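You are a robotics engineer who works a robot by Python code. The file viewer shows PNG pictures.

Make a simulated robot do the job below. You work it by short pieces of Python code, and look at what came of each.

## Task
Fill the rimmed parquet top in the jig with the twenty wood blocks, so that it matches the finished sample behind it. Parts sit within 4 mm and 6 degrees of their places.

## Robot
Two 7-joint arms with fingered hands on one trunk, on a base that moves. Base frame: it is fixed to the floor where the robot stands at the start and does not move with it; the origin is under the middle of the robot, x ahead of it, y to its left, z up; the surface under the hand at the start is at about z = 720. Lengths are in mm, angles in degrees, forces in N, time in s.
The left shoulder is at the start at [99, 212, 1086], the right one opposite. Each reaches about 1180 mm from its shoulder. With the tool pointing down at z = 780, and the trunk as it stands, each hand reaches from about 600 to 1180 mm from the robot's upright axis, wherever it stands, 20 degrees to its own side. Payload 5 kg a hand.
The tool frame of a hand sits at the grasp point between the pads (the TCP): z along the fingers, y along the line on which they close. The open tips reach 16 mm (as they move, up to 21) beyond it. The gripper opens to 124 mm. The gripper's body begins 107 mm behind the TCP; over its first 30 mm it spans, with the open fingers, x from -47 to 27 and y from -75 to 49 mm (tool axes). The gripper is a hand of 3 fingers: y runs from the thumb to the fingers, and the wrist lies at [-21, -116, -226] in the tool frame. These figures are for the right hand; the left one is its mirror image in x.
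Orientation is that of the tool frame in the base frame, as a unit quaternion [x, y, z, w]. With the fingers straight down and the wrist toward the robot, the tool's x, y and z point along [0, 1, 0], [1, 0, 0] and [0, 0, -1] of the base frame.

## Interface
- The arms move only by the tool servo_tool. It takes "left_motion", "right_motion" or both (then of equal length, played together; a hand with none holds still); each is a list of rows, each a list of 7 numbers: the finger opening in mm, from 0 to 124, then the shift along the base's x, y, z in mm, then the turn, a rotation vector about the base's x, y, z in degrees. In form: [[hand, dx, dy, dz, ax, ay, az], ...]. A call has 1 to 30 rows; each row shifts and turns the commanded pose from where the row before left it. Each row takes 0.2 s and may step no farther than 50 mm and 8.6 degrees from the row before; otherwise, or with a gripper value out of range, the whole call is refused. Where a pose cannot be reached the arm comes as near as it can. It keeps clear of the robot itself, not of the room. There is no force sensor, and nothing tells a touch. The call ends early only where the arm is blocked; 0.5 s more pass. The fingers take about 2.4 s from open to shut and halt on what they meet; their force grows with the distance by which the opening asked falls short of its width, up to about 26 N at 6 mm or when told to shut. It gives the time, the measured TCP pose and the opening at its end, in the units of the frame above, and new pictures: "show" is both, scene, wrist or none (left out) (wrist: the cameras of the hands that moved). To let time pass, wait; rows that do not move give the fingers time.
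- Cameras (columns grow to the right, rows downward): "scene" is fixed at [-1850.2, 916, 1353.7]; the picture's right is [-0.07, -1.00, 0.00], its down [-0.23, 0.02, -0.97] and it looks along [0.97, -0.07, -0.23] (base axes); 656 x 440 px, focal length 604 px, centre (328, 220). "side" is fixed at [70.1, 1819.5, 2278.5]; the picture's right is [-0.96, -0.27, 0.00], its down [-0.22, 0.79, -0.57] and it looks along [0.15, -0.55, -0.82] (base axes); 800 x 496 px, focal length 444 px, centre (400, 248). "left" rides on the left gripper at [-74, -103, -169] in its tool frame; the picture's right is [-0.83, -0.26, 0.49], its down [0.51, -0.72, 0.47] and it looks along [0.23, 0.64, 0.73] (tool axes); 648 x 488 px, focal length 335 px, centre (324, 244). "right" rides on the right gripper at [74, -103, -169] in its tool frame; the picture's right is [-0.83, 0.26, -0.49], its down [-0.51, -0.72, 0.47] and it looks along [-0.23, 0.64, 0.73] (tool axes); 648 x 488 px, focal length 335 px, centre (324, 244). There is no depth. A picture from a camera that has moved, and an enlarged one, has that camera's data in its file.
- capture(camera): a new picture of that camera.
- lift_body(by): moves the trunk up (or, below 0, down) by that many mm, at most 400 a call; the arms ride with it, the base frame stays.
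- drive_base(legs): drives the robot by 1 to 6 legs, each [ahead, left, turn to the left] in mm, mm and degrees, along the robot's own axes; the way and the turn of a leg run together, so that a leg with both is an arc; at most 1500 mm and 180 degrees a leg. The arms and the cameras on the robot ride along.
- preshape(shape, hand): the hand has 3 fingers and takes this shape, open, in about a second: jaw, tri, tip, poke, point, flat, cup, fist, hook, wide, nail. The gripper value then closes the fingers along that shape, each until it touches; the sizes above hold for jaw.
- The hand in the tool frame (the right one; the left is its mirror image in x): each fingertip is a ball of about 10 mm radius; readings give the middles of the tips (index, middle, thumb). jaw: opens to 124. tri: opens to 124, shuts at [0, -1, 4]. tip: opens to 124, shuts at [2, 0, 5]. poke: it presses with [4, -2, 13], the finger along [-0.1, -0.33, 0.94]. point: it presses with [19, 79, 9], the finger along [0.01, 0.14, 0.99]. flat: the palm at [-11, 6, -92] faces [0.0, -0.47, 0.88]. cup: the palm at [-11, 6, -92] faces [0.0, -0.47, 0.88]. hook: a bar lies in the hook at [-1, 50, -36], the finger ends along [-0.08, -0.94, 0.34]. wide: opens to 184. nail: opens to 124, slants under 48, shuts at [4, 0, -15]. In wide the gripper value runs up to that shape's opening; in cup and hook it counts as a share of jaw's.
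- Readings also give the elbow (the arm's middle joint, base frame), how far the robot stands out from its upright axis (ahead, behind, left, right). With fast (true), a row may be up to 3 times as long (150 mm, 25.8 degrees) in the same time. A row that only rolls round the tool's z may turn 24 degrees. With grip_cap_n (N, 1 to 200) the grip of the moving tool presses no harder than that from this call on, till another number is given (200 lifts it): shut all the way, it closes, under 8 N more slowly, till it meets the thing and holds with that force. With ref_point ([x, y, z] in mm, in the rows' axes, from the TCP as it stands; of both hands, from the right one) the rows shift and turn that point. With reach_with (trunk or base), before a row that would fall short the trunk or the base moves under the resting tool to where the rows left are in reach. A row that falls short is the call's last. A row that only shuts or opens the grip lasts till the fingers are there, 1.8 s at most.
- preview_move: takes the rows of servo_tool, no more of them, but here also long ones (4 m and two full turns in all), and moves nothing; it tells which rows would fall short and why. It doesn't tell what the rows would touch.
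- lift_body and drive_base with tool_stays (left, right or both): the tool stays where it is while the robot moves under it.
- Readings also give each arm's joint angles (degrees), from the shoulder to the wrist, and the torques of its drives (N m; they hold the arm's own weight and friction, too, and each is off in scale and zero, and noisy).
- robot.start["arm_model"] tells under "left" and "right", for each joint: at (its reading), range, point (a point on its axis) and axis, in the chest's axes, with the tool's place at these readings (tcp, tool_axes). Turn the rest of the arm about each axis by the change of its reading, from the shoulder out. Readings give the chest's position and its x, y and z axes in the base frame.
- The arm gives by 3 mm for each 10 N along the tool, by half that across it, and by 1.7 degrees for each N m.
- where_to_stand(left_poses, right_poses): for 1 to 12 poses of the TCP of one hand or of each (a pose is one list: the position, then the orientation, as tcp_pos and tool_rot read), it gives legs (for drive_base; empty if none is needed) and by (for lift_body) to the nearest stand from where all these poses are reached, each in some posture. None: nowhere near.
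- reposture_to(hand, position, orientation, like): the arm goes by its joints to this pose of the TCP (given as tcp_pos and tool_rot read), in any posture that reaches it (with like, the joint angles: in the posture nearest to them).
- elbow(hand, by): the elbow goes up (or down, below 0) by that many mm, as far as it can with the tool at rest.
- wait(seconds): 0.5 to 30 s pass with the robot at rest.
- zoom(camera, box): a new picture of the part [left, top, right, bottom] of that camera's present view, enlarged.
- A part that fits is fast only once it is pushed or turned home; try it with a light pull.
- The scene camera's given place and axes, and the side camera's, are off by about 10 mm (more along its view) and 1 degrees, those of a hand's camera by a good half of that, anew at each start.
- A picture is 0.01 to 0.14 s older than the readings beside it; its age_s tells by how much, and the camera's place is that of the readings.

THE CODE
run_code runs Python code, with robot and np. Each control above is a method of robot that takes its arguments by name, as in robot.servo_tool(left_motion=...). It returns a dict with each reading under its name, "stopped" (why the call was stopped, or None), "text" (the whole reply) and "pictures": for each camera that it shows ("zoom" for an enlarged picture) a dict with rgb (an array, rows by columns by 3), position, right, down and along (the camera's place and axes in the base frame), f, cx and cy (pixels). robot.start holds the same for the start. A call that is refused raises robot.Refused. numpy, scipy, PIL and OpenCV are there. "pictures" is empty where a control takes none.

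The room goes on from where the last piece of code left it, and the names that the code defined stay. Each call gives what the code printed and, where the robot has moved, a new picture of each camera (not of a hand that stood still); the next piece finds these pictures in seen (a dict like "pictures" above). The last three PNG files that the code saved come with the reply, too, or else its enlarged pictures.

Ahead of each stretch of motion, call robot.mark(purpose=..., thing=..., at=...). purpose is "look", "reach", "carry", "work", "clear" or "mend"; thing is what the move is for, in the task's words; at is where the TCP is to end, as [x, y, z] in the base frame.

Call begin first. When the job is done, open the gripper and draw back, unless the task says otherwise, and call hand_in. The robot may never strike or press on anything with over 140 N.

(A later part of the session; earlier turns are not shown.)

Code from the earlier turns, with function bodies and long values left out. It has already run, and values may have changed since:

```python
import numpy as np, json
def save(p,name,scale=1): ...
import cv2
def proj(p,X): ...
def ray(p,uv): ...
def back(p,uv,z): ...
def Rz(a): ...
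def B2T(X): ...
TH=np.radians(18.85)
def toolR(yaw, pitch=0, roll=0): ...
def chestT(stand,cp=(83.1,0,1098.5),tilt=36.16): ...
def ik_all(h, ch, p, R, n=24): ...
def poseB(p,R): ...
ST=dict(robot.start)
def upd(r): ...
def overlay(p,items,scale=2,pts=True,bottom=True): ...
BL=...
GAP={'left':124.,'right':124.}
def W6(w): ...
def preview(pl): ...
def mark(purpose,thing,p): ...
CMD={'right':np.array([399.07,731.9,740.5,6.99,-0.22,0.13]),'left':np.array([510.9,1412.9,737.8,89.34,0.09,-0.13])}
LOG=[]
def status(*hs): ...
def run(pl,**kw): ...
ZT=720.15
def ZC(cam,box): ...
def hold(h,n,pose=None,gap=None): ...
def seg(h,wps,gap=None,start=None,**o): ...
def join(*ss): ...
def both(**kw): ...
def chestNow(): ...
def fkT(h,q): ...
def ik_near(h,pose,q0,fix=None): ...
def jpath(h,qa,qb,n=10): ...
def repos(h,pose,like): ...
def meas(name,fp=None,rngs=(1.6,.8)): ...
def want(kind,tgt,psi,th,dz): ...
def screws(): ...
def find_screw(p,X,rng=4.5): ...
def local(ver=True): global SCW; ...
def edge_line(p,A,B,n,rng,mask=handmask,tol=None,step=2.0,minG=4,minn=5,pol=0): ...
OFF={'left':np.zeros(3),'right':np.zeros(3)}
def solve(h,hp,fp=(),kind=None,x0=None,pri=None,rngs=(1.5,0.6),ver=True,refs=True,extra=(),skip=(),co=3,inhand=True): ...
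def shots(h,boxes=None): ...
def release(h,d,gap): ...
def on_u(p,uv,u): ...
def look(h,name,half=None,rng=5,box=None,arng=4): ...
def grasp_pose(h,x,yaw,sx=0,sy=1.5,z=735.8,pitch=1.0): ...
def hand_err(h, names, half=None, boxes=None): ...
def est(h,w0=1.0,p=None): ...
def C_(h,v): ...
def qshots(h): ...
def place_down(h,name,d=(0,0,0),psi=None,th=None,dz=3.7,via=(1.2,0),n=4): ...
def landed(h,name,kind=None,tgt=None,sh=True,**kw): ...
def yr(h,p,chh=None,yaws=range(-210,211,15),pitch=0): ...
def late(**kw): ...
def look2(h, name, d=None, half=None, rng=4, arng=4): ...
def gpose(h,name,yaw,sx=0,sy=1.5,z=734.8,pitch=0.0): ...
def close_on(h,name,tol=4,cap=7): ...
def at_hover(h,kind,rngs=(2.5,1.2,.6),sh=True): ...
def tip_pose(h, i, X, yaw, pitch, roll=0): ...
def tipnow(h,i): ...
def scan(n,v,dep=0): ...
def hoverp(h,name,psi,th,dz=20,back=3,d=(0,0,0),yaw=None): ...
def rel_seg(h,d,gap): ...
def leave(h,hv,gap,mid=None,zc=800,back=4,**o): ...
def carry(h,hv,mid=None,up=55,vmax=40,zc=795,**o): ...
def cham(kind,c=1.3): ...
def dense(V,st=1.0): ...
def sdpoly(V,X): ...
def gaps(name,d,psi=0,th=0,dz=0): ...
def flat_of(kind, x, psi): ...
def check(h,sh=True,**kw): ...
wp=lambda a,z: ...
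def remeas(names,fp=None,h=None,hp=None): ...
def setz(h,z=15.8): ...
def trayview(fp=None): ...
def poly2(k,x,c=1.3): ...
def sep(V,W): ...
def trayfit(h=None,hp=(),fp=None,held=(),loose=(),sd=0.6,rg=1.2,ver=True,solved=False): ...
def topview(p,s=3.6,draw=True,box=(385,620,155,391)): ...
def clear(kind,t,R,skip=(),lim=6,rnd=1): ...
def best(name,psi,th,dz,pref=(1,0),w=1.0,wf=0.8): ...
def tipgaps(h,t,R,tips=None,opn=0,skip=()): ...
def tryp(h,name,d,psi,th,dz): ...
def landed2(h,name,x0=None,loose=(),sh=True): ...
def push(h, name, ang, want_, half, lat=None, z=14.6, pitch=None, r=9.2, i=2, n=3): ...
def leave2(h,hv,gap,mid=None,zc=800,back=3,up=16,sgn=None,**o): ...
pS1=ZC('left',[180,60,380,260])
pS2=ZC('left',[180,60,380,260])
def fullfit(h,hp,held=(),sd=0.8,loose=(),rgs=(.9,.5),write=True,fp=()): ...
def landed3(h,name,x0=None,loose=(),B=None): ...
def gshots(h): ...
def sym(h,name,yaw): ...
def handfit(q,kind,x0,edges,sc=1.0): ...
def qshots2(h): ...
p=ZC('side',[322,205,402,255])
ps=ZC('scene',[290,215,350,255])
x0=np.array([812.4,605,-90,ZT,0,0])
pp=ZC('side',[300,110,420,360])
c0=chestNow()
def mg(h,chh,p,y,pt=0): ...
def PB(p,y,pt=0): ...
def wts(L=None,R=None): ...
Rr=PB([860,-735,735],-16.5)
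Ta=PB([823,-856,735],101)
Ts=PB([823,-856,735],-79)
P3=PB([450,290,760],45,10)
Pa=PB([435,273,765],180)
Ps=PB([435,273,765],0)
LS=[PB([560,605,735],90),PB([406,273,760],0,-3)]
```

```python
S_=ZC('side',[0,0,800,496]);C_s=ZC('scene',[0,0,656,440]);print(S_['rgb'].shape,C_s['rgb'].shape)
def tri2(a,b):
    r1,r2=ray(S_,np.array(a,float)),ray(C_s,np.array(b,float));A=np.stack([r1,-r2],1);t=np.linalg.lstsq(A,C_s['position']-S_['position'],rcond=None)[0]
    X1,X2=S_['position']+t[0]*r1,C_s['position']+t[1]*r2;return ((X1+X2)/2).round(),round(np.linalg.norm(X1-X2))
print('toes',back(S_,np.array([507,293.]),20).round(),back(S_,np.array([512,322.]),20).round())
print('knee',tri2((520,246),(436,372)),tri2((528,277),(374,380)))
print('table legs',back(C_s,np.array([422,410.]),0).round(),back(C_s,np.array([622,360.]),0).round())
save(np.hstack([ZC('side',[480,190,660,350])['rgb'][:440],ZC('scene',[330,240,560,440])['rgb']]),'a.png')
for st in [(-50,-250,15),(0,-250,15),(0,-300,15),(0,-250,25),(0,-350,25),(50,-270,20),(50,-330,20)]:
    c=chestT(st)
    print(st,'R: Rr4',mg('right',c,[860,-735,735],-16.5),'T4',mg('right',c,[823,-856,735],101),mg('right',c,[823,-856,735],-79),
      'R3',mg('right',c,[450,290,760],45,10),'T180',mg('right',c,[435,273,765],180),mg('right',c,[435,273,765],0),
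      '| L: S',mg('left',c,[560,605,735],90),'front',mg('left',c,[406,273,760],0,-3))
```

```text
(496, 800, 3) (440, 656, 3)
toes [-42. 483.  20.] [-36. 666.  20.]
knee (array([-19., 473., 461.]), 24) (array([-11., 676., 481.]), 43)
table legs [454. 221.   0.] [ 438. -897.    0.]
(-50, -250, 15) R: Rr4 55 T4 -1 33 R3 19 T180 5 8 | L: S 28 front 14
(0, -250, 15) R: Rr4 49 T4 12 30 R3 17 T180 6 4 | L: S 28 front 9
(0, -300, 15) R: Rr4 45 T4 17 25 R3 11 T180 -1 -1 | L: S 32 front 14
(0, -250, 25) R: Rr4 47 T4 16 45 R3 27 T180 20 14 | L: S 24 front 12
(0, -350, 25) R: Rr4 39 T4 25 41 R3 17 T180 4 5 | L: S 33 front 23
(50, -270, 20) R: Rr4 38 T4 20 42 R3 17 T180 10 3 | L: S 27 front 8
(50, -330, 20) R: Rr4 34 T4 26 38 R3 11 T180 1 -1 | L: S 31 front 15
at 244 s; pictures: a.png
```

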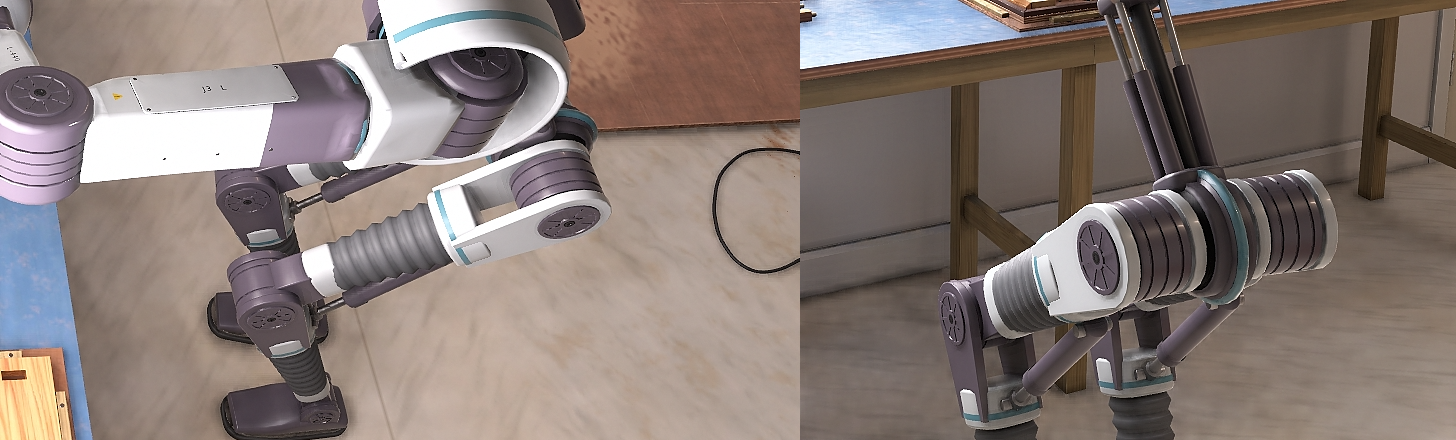

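```python
print(yr('left',[650,637,745],chestNow(),[-30,-20,-10,0],10),'|',yr('left',[400,637,745],chestNow(),[-30,-20,-10,0],10))
pre=W6([615,645,790,-20,10,0])
s=leave2('left',pre,55,zc=800);pl={'left':s};preview(pl);print(s[0].round(0))
```

```text
-30:36 -20:34 -10:33 0:29 | -30:1 0:0
13 rows: every row is in reach
left fingertips at the last pose, as now bent (base frame): [[410.0, 799.0, 793.0], [411.0, 823.0, 793.0], [335.0, 810.0, 781.0]]
[[445. 330. 761. -91.  -9.  -0.]
 [445. 327. 777. -91.  -9.  -0.]
 [450. 336. 789. -89.  -8.  -0.]
 [461. 358. 798. -84.  -7.  -0.]
 [478. 389. 803. -77.  -5.  -0.]
 [494. 420. 805. -70.  -3.  -0.]
 [511. 450. 805. -62.  -1.  -0.]
 [527. 481. 804. -55.   1.  -0.]
 [544. 512. 803. -48.   3.  -0.]
 [561. 544. 802. -40.   5.  -0.]
 [578. 576. 800. -33.   7.  -0.]
 [597. 611. 797. -26.   8.  -0.]
 [609. 634. 793. -22.  10.  -0.]
 [615. 645. 790. -20.  10.   0.]]
at 244 s; pictures: scene, side
```

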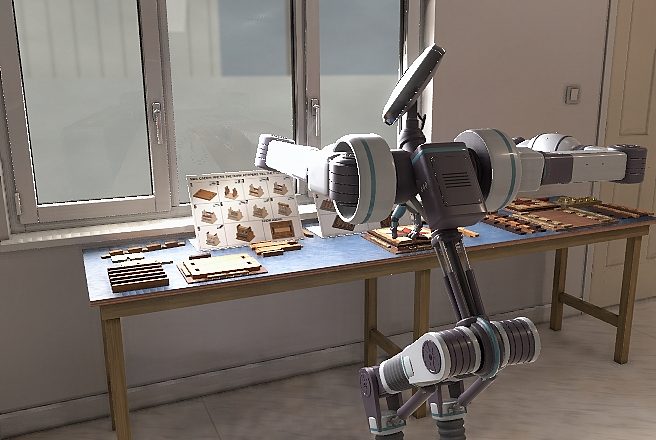

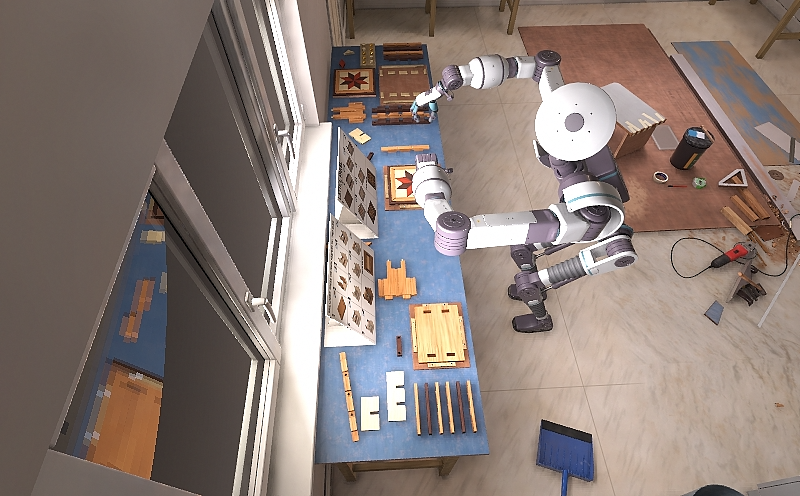

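```python
mark('reach','last border strip',pre);run(pl)
r=upd(robot.preshape(shape='point',hand='left'));print(r['text'][:300]);status('left');print(est('left',.5))
save(np.hstack([ZC('scene',[285,190,365,262])['rgb'],ZC('side',[340,205,440,275])['rgb'][:440]]),'a.png')
```

```text
left [614.75 644.97 790.9  -19.91   9.98   0.01] err [-0.25 -0.03  0.9   0.09 -0.02  0.01] gap 55.4 
    q [127.4, 50.9, -103.8, 117.4, 39.8, -53.9, 70.5] elbow [ 302. 1109. 1083.] tips [[-9.1, 37.0, 4.7], [14.5, 37.5, 4.6], [0.2, -39.3, 4.2]]
clock: 249.1
left_tcp_pos: [373.3, 808.8, 791.1]
left_tool_rot: [0.711, 0.698, 0.062, 0.062]
left_finger_gap: 0.0
left_shape: point
left_fingertips: [[-20.3, 79.1, -1.6], [13.4, -9.6, -63.1], [-24.3, 38.8, -33.9]]
left_joint angles: [127.4, 50.8, -103.9, 117.4, 39.8, -54.0, 70.4]
left_joint torques:
left [614.6  644.81 791.1  -19.92  10.06   0.09] err [-0.4  -0.19  1.1   0.08  0.06  0.09] gap 0.0 
    q [127.4, 50.8, -103.9, 117.4, 39.8, -54.0, 70.4] elbow [ 302. 1109. 1083.] tips [[-20.3, 79.1, -1.6], [13.4, -9.6, -63.1], [-24.3, 38.8, -33.9]]
[-1.44  0.11  0.39]
at 249 s; pictures: scene, left, side, a.png
```

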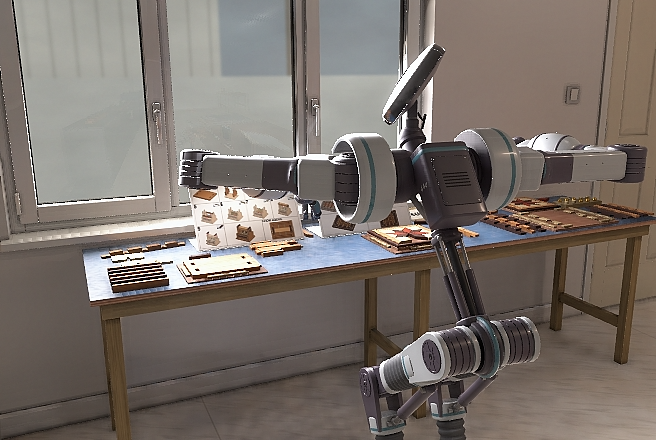

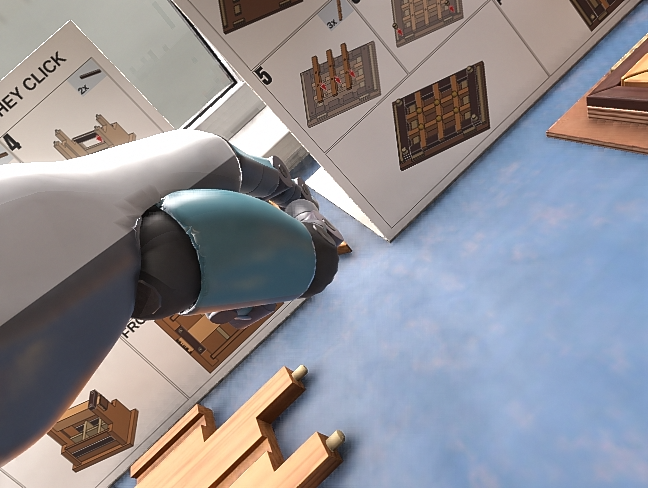

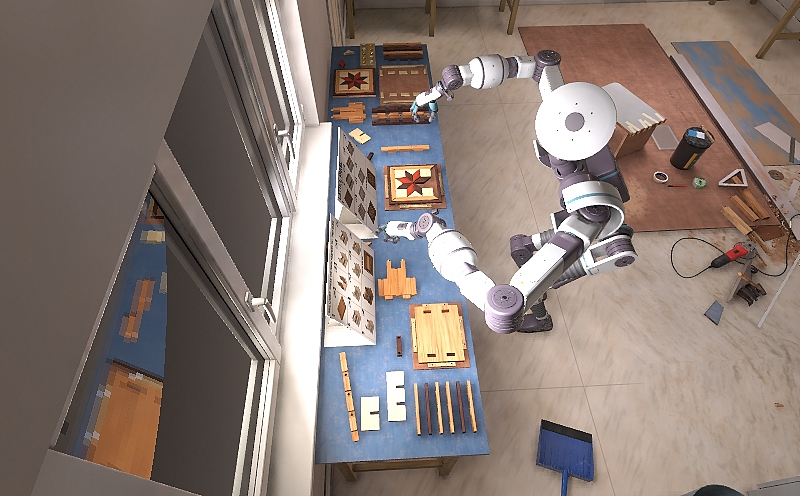

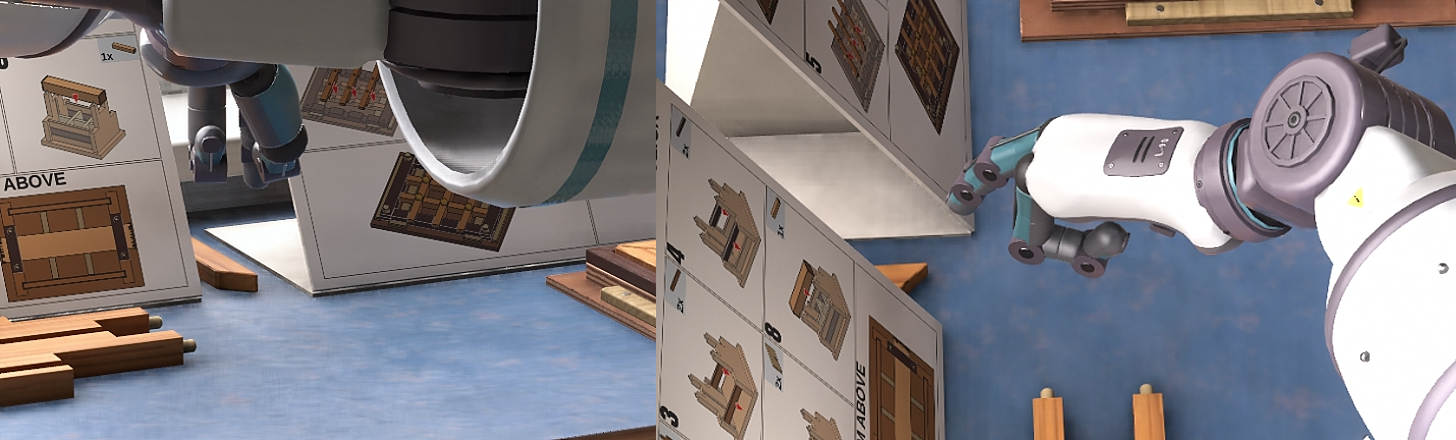

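```python
pz=ZC('side',[340,205,440,275]);t,R=CMD['left'][:3]+OFF['left'],toolR(*CMD['left'][3:])
for nm,uv,z in (('PIP mid',(369,250),828),('DIP mid',(432,262),818),('tip',(302,200),806)):
    X=back(pz,np.array(uv,float),z);print(nm,X.round(),(R.T@(X-t)).round())
print('tip model',tipnow('left',0).round(1))
def onv(p,uv,v): r=ray(p,np.array(uv,float));return p['position']+r*(v-p['position'][1])/r[1]
print('poster2 foot',back(pz,np.array([285,325.]),ZT+3).round(),'edge',onv(pz,(5,85),632).round(),' poster1 foot',back(pz,np.array([317,232.]),ZT+3).round(),onv(pz,(50,2),565).round())
GAP['left']=124
Y,PT=-15,6
a=tip_pose('left',0,[722,602.5,ZT+12+10+14],Y,PT);b=tip_pose('left',0,[726,602.5,ZT+12+10-2.5],Y,PT);c=tip_pose('left',0,[496,602.5,ZT+12+10-2.5],Y,PT)
s1=seg('left',[a,b],n=6);s2=seg('left',[c],start=s1[0][-1],vmax=22);preview({'left':join(s1,s2)});print(s1[0].round(1),c.round(1))
print(yr('left',c[:3],chestNow(),[-30,-20,-15,-10],PT))
```

```text
PIP mid [646. 655. 828.] [ 21.  33. -32.]
DIP mid [610. 658. 818.] [ 11.  -3. -29.]
tip [684. 602. 806.] [-17.  82.  -1.]
tip model [679.6 599.5 805.7]
poster2 foot [698. 632. 723.] edge [837. 632. 960.]  poster1 foot [677. 564. 723.] [816. 565. 948.]
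19 rows: every row is in reach
left fingertips at the last pose, as now bent (base frame): [[275.0, 732.0, 740.0], [178.0, 759.0, 792.0], [233.0, 724.0, 767.0]]
[[615.  645.  790.  -20.   10.    0. ]
 [619.3 644.7 785.  -19.4   9.5   0. ]
 [627.7 644.1 774.8 -18.3   8.7   0. ]
 [639.4 643.3 759.9 -16.8   7.5   0. ]
 [650.1 642.6 744.3 -15.6   6.5   0. ]
 [655.2 642.4 734.2 -15.1   6.1   0. ]
 [656.9 642.3 728.9 -15.    6.    0. ]] [426.9 642.3 728.9 -15.    6.    0. ]
-30:6 -20:5 -15:5 -10:5
at 249 s; pictures: scene, side, 1065_zoom.png
```

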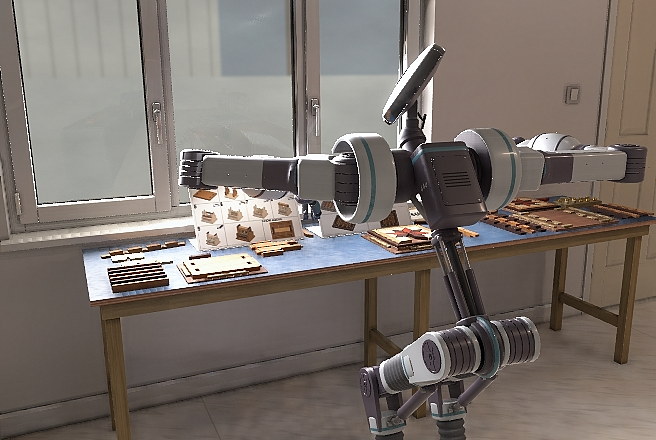

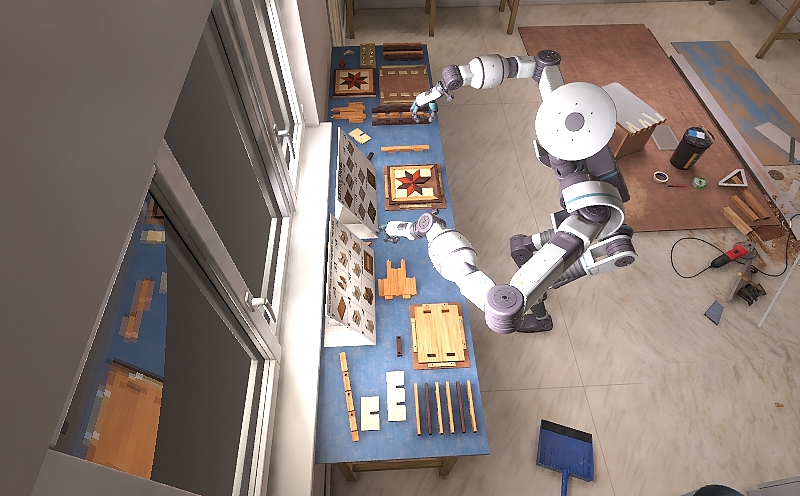

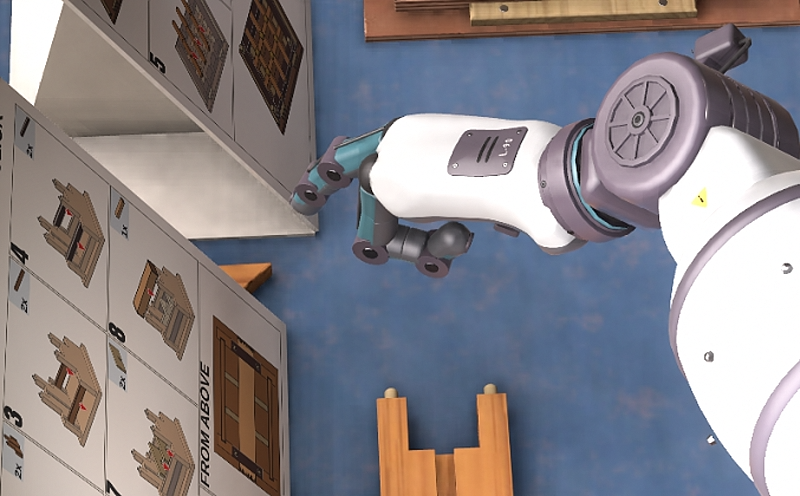

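```python
mark('reach','last border strip',b);run({'left':s1});print(est('left',.3),tipnow('left',0))
im1=ZC('scene',[290,215,350,255])['rgb'];im2=ZC('side',[345,220,405,257])['rgb'][:440]
save(np.hstack([im1,im2]),'a.png')
```

```text
left [656.42 642.58 731.9  -15.01   6.48  -0.38] err [-0.45  0.26  3.02 -0.01  0.48 -0.38] gap 119.2 
    q [123.6, 45.4, -104.7, 107.8, 40.6, -53.4, 72.1] elbow [ 331. 1078. 1061.] tips [[-18.9, 78.2, -1.5], [13.3, -9.6, -69.1], [-23.8, 37.1, -32.6]]
[-1.32  0.28  1.92] [725.64 604.26 740.47]
at 251 s; pictures: scene, left, side, a.png
```

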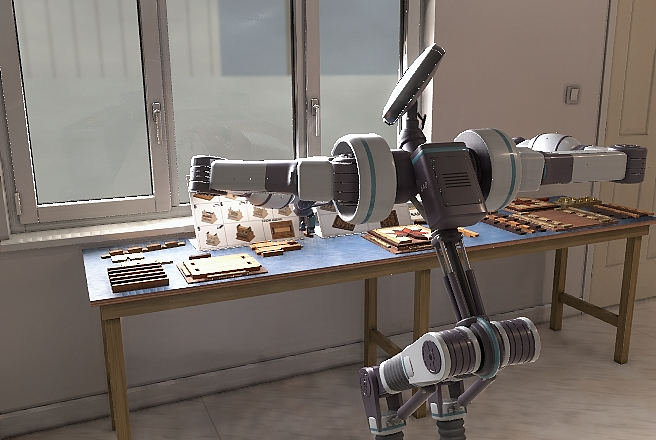

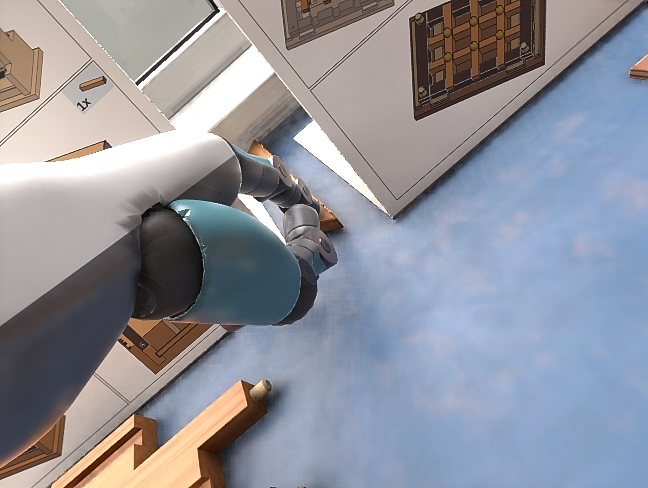

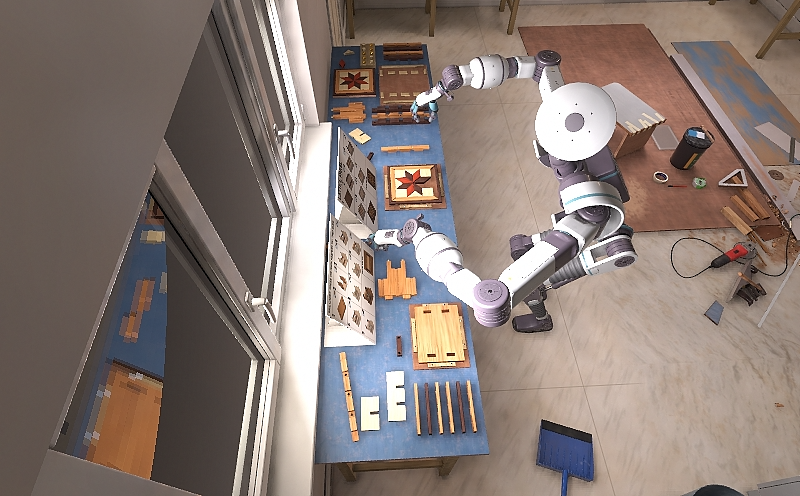

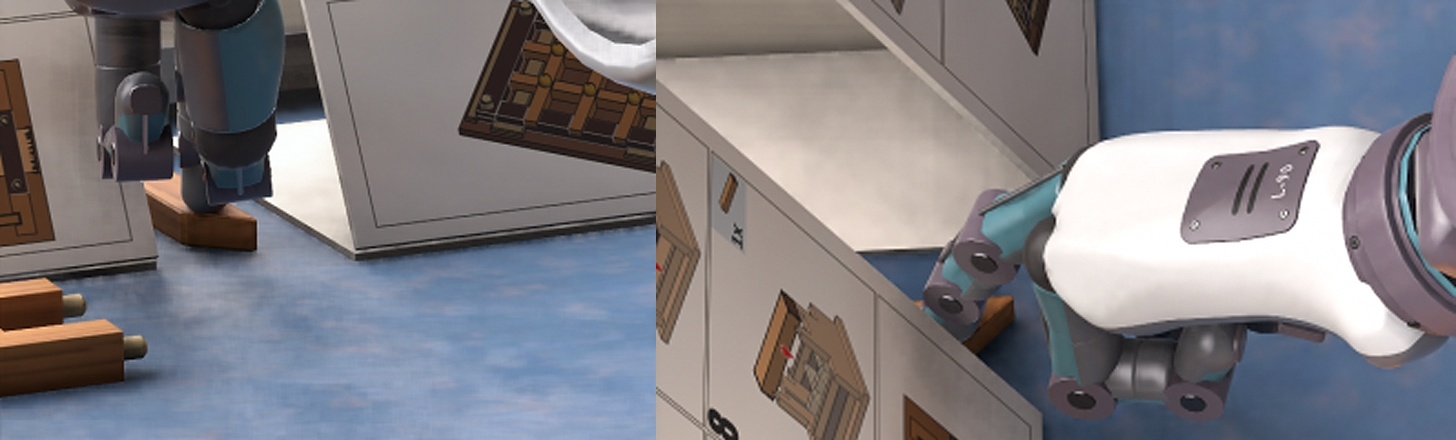

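```python
m=b.copy();m[0]-=80
mark('work','last border strip',c);run({'left':seg('left',[m],n=6)})
im1=ZC('scene',[290,215,350,255])['rgb'];im2=ZC('side',[345,215,425,265])['rgb'][:440]
save(np.hstack([im1,im2]),'a.png')
```

```text
left [576.54 642.59 730.2  -14.87   6.33  -0.06] err [-0.34  0.27  1.32  0.13  0.33 -0.06] gap 0.0 
    q [123.4, 49.4, -105.5, 119.9, 35.4, -59.8, 78.6] elbow [ 311. 1106. 1056.] tips [[-20.0, 78.0, -0.2], [13.3, -9.6, -69.1], [-23.8, 37.1, -32.6]]
at 252 s; pictures: scene, left, side, a.png
```

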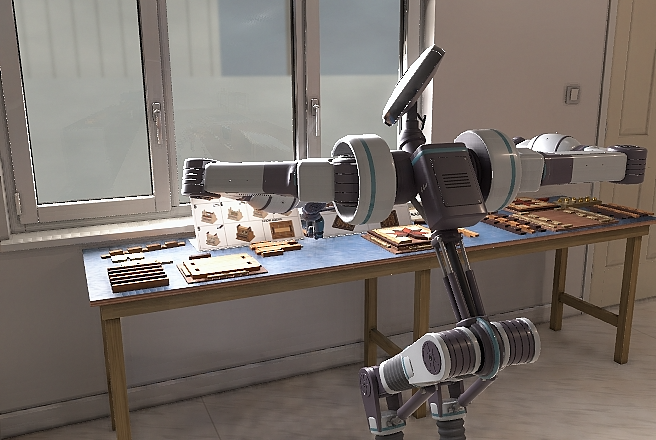

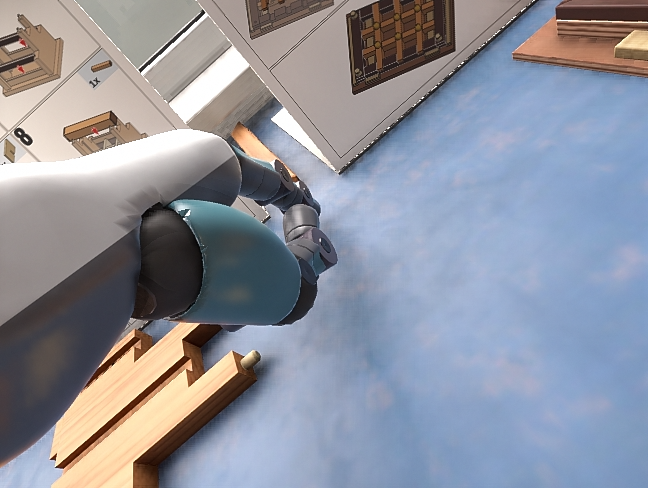

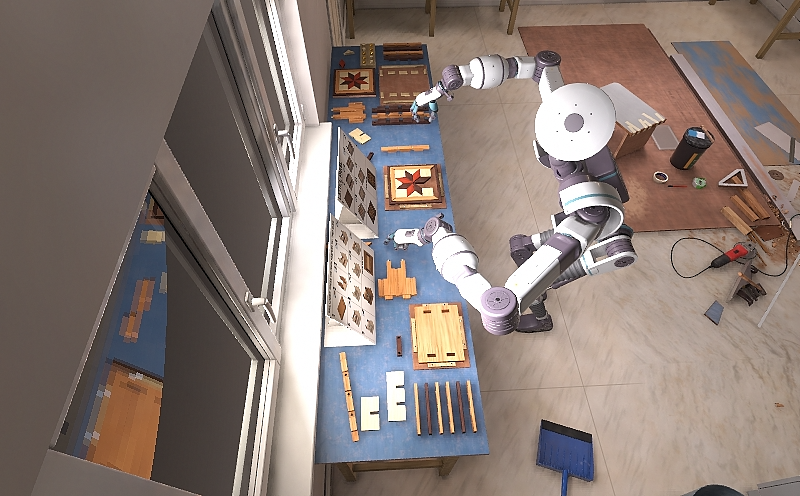

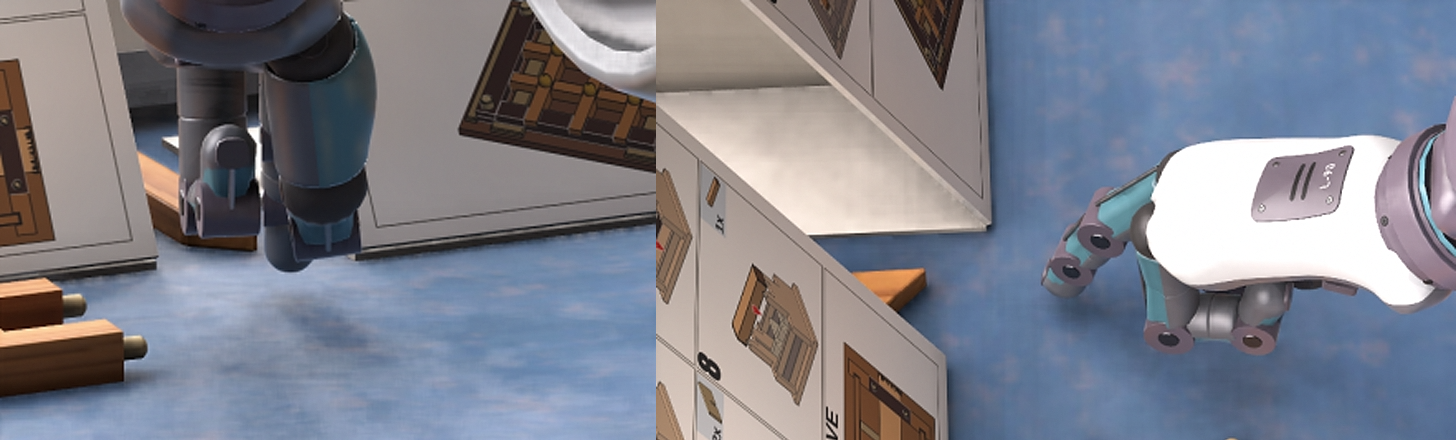

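```python
ps=ZC('scene',[303,228,333,248]);pz=ZC('side',[372,228,402,247])
X=CMD['left'][:3]+np.array([-.5,.3,1.3])+toolR(-14.87,6.33)@np.array([-19.7,78.4,-1.1]);print('tip by readings',X.round(1))
def circ(p,X,r=10,col=(0,255,0)):
    im=p['rgb'].copy();c=proj(p,X);rr=r*p['f']/((X-p['position'])@p['along']);cv2.circle(im,(int(c[0]*16-8),int(c[1]*16-8)),int(rr*16),col,1,cv2.LINE_AA,4);return im
a_=circ(ps,X);b_=circ(pz,X)
p_=dict(ps);p_['rgb']=a_
save(np.hstack([overlay(p_,[('S',x0,(255,255,0))],1.0,pts=False),b_[:440]]),'a.png')
print(ST['left_joint torques'])
for l in LOG[-3:]: print(l[1],l[2].round(1),l[3].round(1))
print(robot.start['text'][:1500])
```

```text
tip by readings [646.5 603.6 739.9]
[35.92, -0.85, 18.39, 2.04, -0.97, 0.61, 0.13]
247.5 [615. 645. 790. -20.  10.   0.] [614.8 645.  790.9 -19.9  10.    0. ]
250.8 [656.9 642.3 728.9 -15.    6.    0. ] [656.4 642.6 731.9 -15.    6.5  -0.4]
252.4 [576.9 642.3 728.9 -15.    6.    0. ] [576.5 642.6 730.2 -14.9   6.3  -0.1]
clock: 0.0
left_tcp_pos: [456.8, 519.1, 1022.5]
left_tool_rot: [0.707, 0.707, 0.0, 0.0]
left_finger_gap: 123.6
left_shape: jaw
left_fingertips: [[-8.7, 70.8, 3.6], [15.8, 71.1, 5.1], [-0.1, -72.3, 1.8]]
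left_joint angles: [22.4, 65.2, 59.4, 132.3, 82.3, -104.6, 20.8]
left_joint torques: [8.86, 32.23, 12.1, -0.55, -0.15, 1.34, 0.13]
left_elbow: [74.4, 659.3, 914.1]
right_tcp_pos: [740.1, 70.1, 1022.4]
right_tool_rot: [0.707, 0.707, 0.0, -0.001]
right_finger_gap: 123.7
right_shape: jaw
right_fingertips: [[9.4, 70.9, 3.4], [-16.1, 72.3, 4.3], [-0.7, -72.3, 1.7]]
right_joint angles: [112.2, 15.1, -52.8, 106.7, 43.6, -115.2, 63.8]
right_joint torques: [48.65, -4.05, 16.98, 0.56, -1.18, 1.24, 0.83]
right_elbow: [560.7, -309.5, 993.1]
trunk travel left (down, up): [-275.0, 288.0]
robot x, y, heading: [-1.4, -2.0, -0.2]
stands out: [835.0, 297.0, 743.0, 393.0]
chest position: [83.1, 0.2, 1098.5]
chest axes: [[0.8074, 0.0, -0.59], [0.0, 1.0, 0.0], [0.59, 0.0, 0.8074]]
at 252 s; pictures: a.png
```

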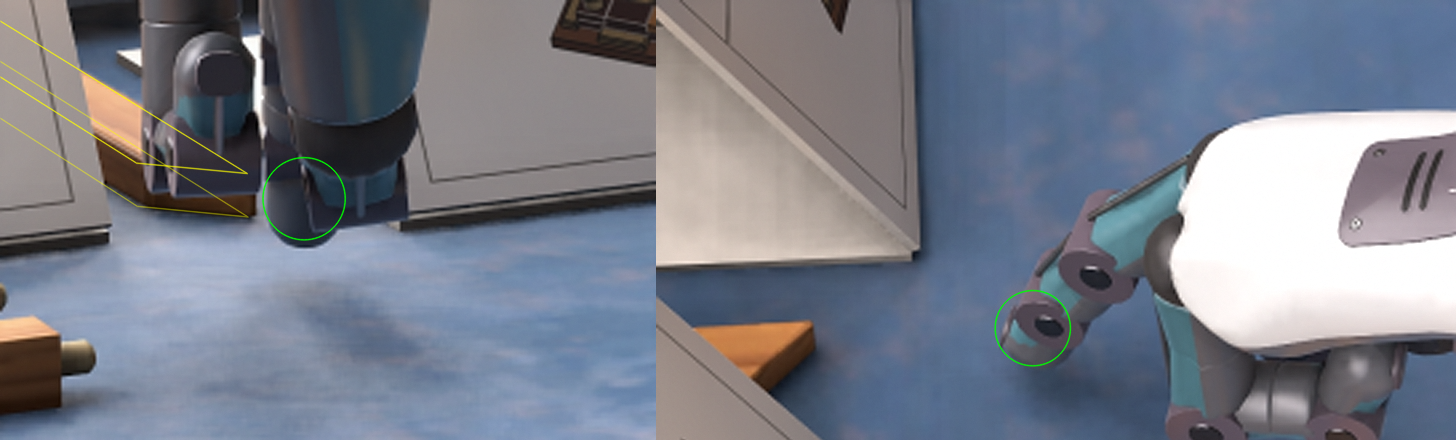

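```python
OFF['left']=np.array([-.5,.3,-.2]);ST['left_fingertips'][0]=[-19.7,78.6,-1.0]
Y,PT=-15,12;Z0=ZT+22
tp=lambda u,dz,v=603.5:tip_pose('left',0,[u,v,Z0+dz],Y,PT)
s1=seg('left',[tip_pose('left',0,[680,603.5,Z0+11],Y,9),tp(728,10),tp(737,2)],n=6)
s2=seg('left',[tp(730,-11)],start=s1[0][-1],n=3);s3=seg('left',[tp(708,-11)],start=s2[0][-1],n=3)
s=join(s1,s2,s3);preview({'left':s});print(s[0].round(1))
mark('mend','last border strip',s[0][-1]);run({'left':s})
ps=ZC('scene',[295,222,340,252]);pz=ZC('side',[358,228,398,253])
save(np.hstack([overlay(ps,[('S',x0,(255,255,0))],1.0,pts=False),overlay(pz,[('S',x0,(255,255,0))],1.0,pts=False)[:440]]),'a.png');print(ST['left_joint torques'])
```

```text
12 rows: every row is in reach
left fingertips at the last pose, as now bent (base frame): [[474.0, 801.0, 731.0], [373.0, 827.0, 781.0], [428.0, 793.0, 755.0]]
[[576.9 642.3 728.9 -15.    6.    0. ]
 [584.9 642.3 731.3 -15.    6.7   0. ]
 [601.3 642.3 735.3 -15.    8.1   0. ]
 [625.2 642.2 737.6 -15.    9.9   0. ]
 [649.1 642.1 735.  -15.   11.3   0. ]
 [662.7 642.1 730.5 -15.   11.9   0. ]
 [668.5 642.1 726.5 -15.   12.    0. ]
 [666.6 642.1 722.9 -15.   12.    0. ]
 [663.2 642.1 716.6 -15.   12.    0. ]
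 [661.5 642.1 713.5 -15.   12.    0. ]
 [655.3 642.1 713.5 -15.   12.    0. ]
 [644.8 642.1 713.5 -15.   12.    0. ]
 [639.5 642.1 713.5 -15.   12.    0. ]]
left [639.9  640.93 720.3  -14.73  13.31  -0.32] err [ 0.36 -1.14  6.78  0.27  1.31 -0.32] gap 0.0 
    q [119.2, 47.7, -103.9, 112.5, 26.3, -54.0, 80.6] elbow [ 316. 1094. 1036.] tips [[-18.9, 79.1, -0.8], [13.3, -9.6, -69.1], [-23.8, 37.1, -32.6]]
[31.64, -0.09, 14.53, 2.88, 0.32, 0.36, -0.08]
at 255 s; pictures: scene, left, side, a.png
```

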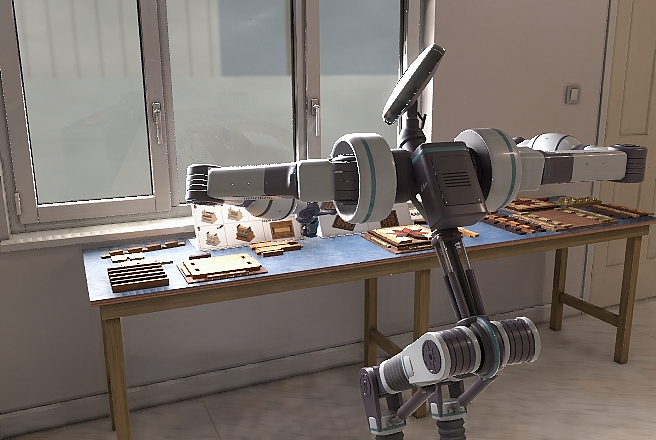

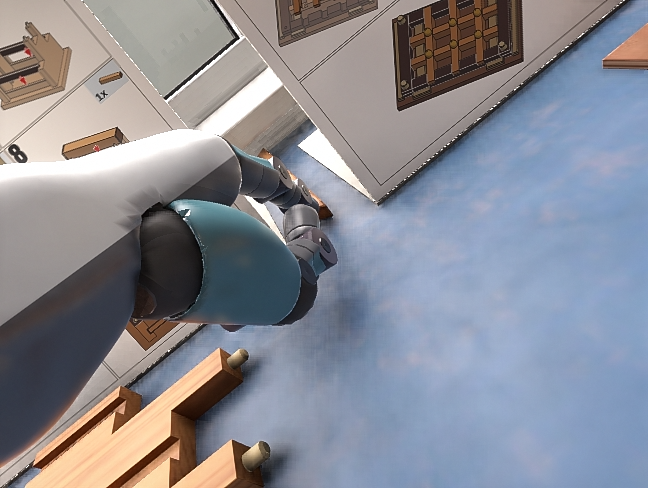

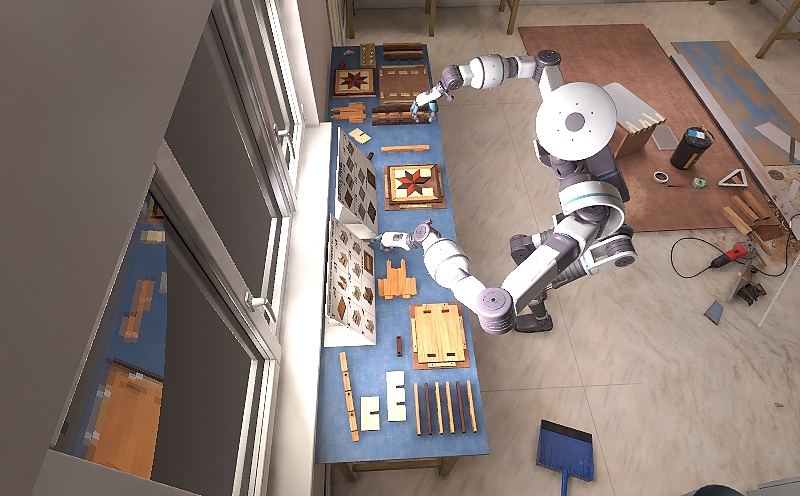

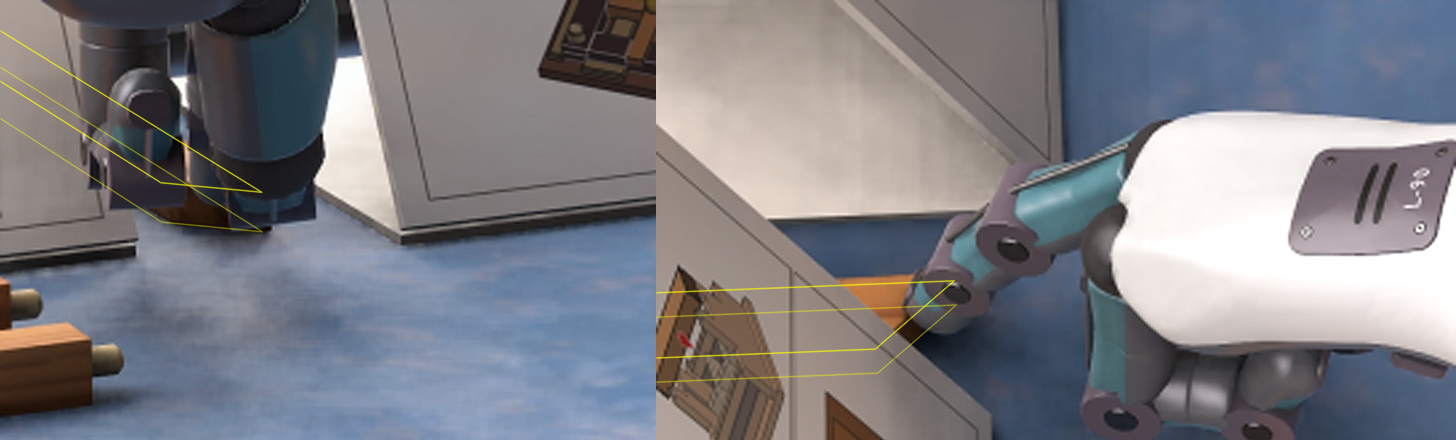

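```python
ST['left_fingertips'][0]=[-19.7,78.6,-1.0]
for r_ in (-10,10): print(r_,(toolR(8,12,r_)@[-.01,.14,.99]).round(2))
pz=ZC('side',[358,228,398,253]);print('long edge',back(pz,np.array([185,279.]),ZT+11).round(1),back(pz,np.array([255,276.]),ZT+11).round(1))
ph=ZC('left',[240,130,360,230]);save(overlay(ph,[('S',x0,(255,255,0))],1.3,pts=False),'a.png')
for y in (-5,8): print(y,[ (lambda s:round(s[0][0]) if s else -1)(ik_all('left',chestNow(),[660,625,720],toolR(y,12,r_))) for r_ in (-10,0,10)])
```

```text
-10 [ 0.36 -0.13 -0.92]
10 [ 0.31  0.21 -0.93]
long edge [736.2 592.1 730.6] [717.5 592.1 730.6]
-5 [35, 35, 29]
8 [34, 28, 24]
at 255 s; pictures: a.png
```

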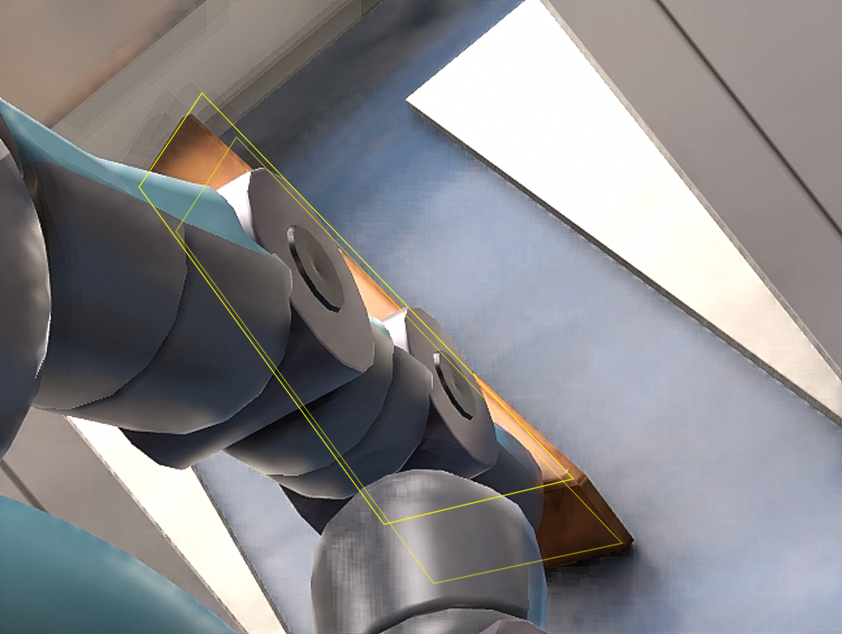

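```python
Xa=back(ph,np.array([632,541.])/1.3,ZT);Xb=back(ph,np.array([192,112.])/1.3,ZT+11.5);Xc=back(ph,np.array([583,478.])/1.3,ZT+11);print('near tip',Xa.round(1),Xc.round(1),'far tip',Xb.round(1),np.linalg.norm((Xa-Xb)[:2]))
print('poster1 base edge',back(ph,np.array([407,99.])/1.3,ZT+3).round(1),back(ph,np.array([842,412.])/1.3,ZT+3).round(1),'poster2 base edge',back(ph,np.array([197,470.])/1.3,ZT+3).round(1),back(ph,np.array([285,632.])/1.3,ZT+3).round(1))
pf=ZC('side',[318,232,342,248]);save(overlay(pf,[('S',x0,(255,255,0))],1.0,pts=False),'a.png')
```

```text
near tip [704.9 593.3 719.6] [705.  593.5 730.6] far tip [912.2 598.4 731.1] 207.36333824049052
poster1 base edge [864.5 567.5 722.6] [693.2 565.9 722.6] poster2 base edge [795.9 634.7 722.6] [736.9 635.2 722.6]
at 255 s; pictures: a.png
```

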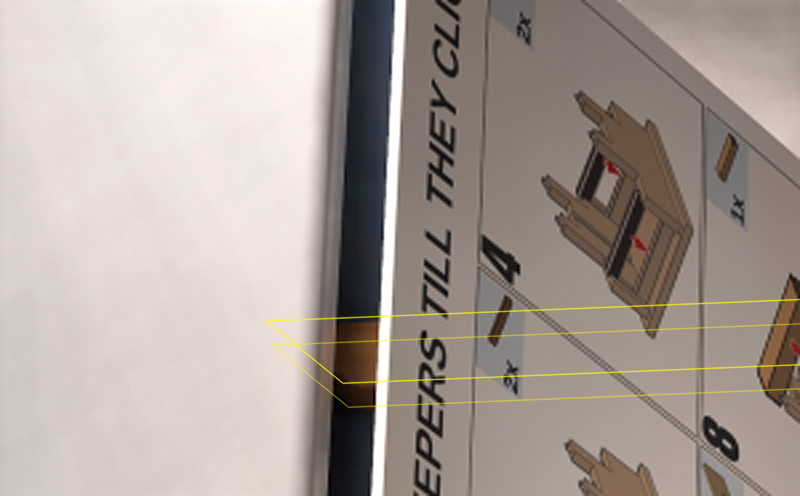

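```python
def tp(u,v,dz,Y=0,PT=12,RO=10): return tip_pose('left',0,[u,v,Z0+dz],Y,PT,RO)
s1=seg('left',[tp(712,605,10,-9,12,3),tp(729,615,9,-2,12,9),tp(738,620.3,1)],n=6)
s2=seg('left',[tp(733,620.3,-11)],start=s1[0][-1],n=3);s3=seg('left',[tp(704,602,-11)],start=s2[0][-1],n=4)
s=join(s1,s2,s3);preview({'left':s});print(s[0].round(1))
mark('work','last border strip',s[0][-1]);run({'left':s})
ps=ZC('scene',[295,222,340,252]);pz=ZC('side',[358,226,398,251]);ph=ZC('left',[240,130,380,235])
save(np.hstack([overlay(ps,[('S',x0,(255,255,0))],1.0,pts=False),overlay(pz,[('S',x0,(255,255,0))],1.0,pts=False)[:440]]),'a.png');save(overlay(ph,[('S',x0,(255,255,0))],1.0,pts=False),'b.png');print(ST['left_joint torques'])
```

```text
13 rows: every row is in reach
left fingertips at the last pose, as now bent (base frame): [[472.0, 798.0, 733.0], [369.0, 784.0, 785.0], [430.0, 773.0, 754.0]]
[[639.5 642.1 713.5 -15.   12.    0. ]
 [639.6 640.7 718.7 -13.6  12.    0.7]
 [640.5 638.4 727.5 -10.8  12.    2.3]
 [643.9 636.7 735.1  -6.9  12.    4.8]
 [650.7 637.1 735.6  -3.4  12.    7.7]
 [656.7 638.3 732.5  -1.2  12.    9.3]
 [661.1 639.6 728.9   0.   12.   10. ]
 [659.7 639.6 725.5   0.   12.   10. ]
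 [657.3 639.6 719.7   0.   12.   10. ]
 [656.1 639.6 716.9   0.   12.   10. ]
 [650.9 636.3 716.9   0.   12.   10. ]
 [640.4 629.7 716.9   0.   12.   10. ]
 [631.6 624.1 716.9   0.   12.   10. ]
 [627.1 621.3 716.9   0.   12.   10. ]]
left [624.98 620.77 718.1    0.02  11.87   9.77] err [-2.13 -0.51  1.22  0.02 -0.13 -0.23] gap 119.1 
    q [120.3, 36.9, -104.4, 112.2, 28.0, -81.7, 89.6] elbow [ 368. 1018. 1036.] tips [[-18.5, 76.6, -0.1], [13.3, -9.6, -69.1], [-23.8, 37.1, -32.6]]
[40.48, -0.34, 18.81, 1.89, -1.3, -0.16, 0.16]
at 258 s; pictures: scene, left, side, a.png, b.png
```

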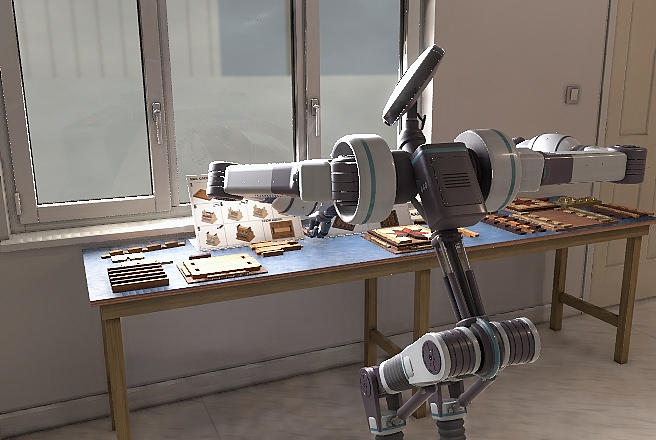

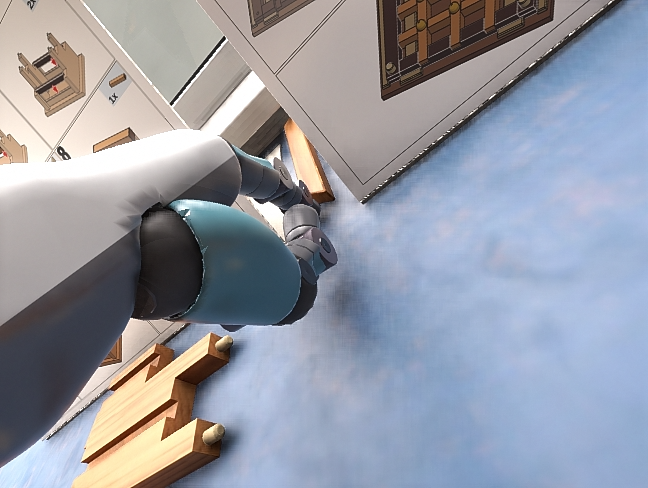

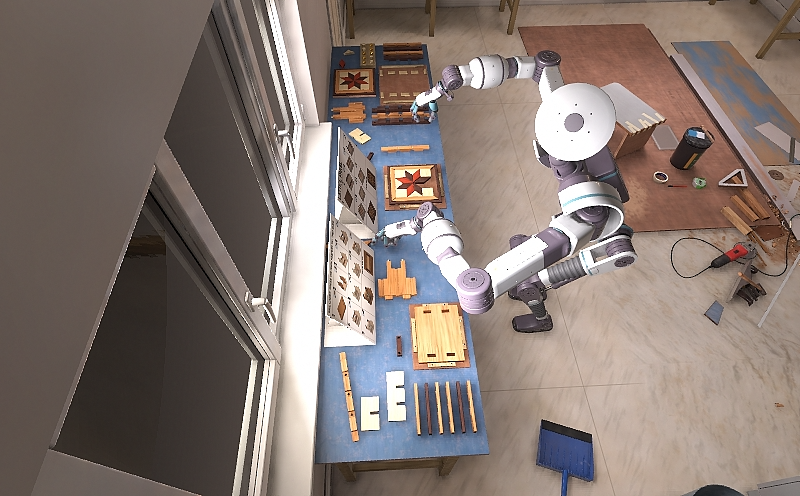

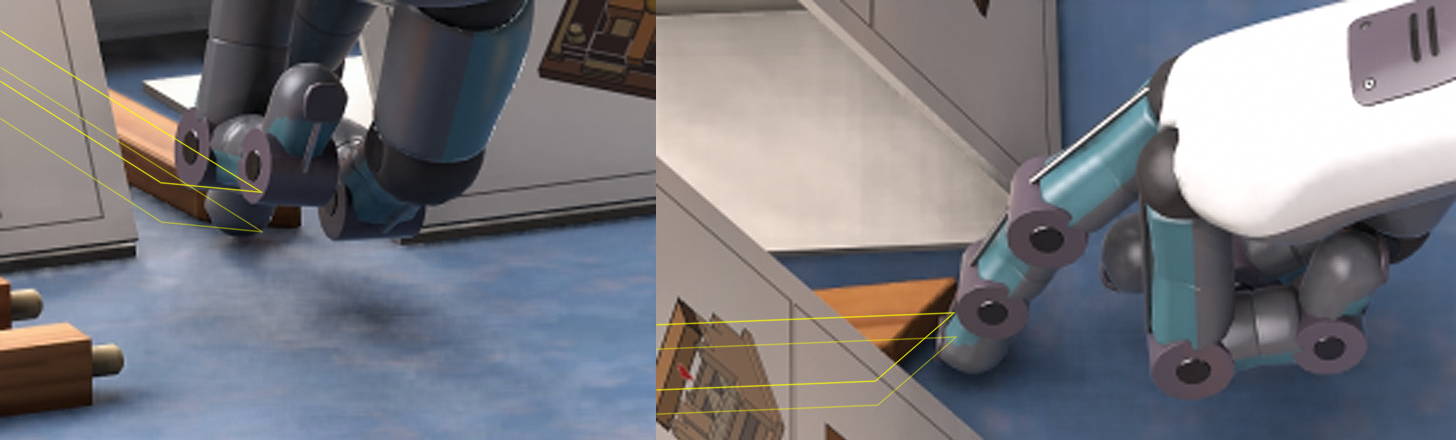

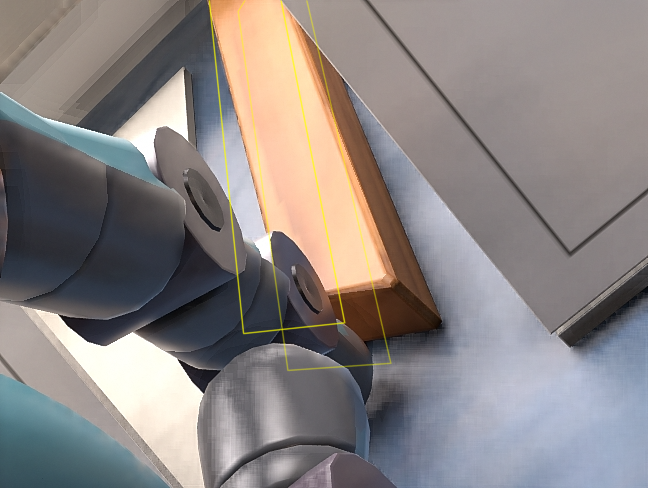

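```python
ph=ZC('left',[240,110,380,215])
pre=W6([555,603,772,-3,0,0])
s=seg('left',[CMD['left']+W6([-14,0,22,0,-2,-3]),pre],n=6);preview({'left':s});print(s[0].round(0))
mark('mend','last border strip',pre);run({'left':s})
r=upd(robot.preshape(shape='flat',hand='left'));status('left');print(est('left',.5))
save(np.hstack([ZC('scene',[285,200,365,262])['rgb'],ZC('side',[350,205,440,265])['rgb'][:440]]),'a.png')
```

```text
6 rows: every row is in reach
left fingertips at the last pose, as now bent (base frame): [[409.0, 753.0, 773.0], [317.0, 761.0, 842.0], [371.0, 738.0, 806.0]]
[[627. 621. 717.   0.  12.  10.]
 [622. 621. 724.  -0.  11.   9.]
 [610. 619. 736.  -0.   9.   7.]
 [591. 614. 750.  -1.   6.   4.]
 [572. 608. 762.  -2.   3.   2.]
 [561. 605. 769.  -3.   1.   1.]
 [555. 603. 772.  -3.   0.   0.]]
left [554.37 603.35 773.8   -3.     0.23  -0.11] err [-0.63  0.35  1.8  -0.    0.23 -0.11] gap 119.1 
    q [123.4, 42.5, -98.4, 120.4, 45.5, -77.4, 86.3] elbow [ 346. 1059. 1060.] tips [[-18.5, 76.6, -0.1], [13.3, -9.6, -69.1], [-23.8, 37.1, -32.6]]
left [554.24 603.28 774.    -3.     0.23  -0.11] err [-0.76  0.28  2.   -0.    0.23 -0.11] gap 119.1 
    q [123.4, 42.5, -98.4, 120.4, 45.5, -77.5, 86.3] elbow [ 345. 1056. 1065.] tips [[-15.8, 118.1, -27.8], [15.0, 128.9, -20.0], [-51.5, 68.7, -57.9]]
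[-1.23  0.62  0.57]
at 261 s; pictures: scene, left, side, a.png
```

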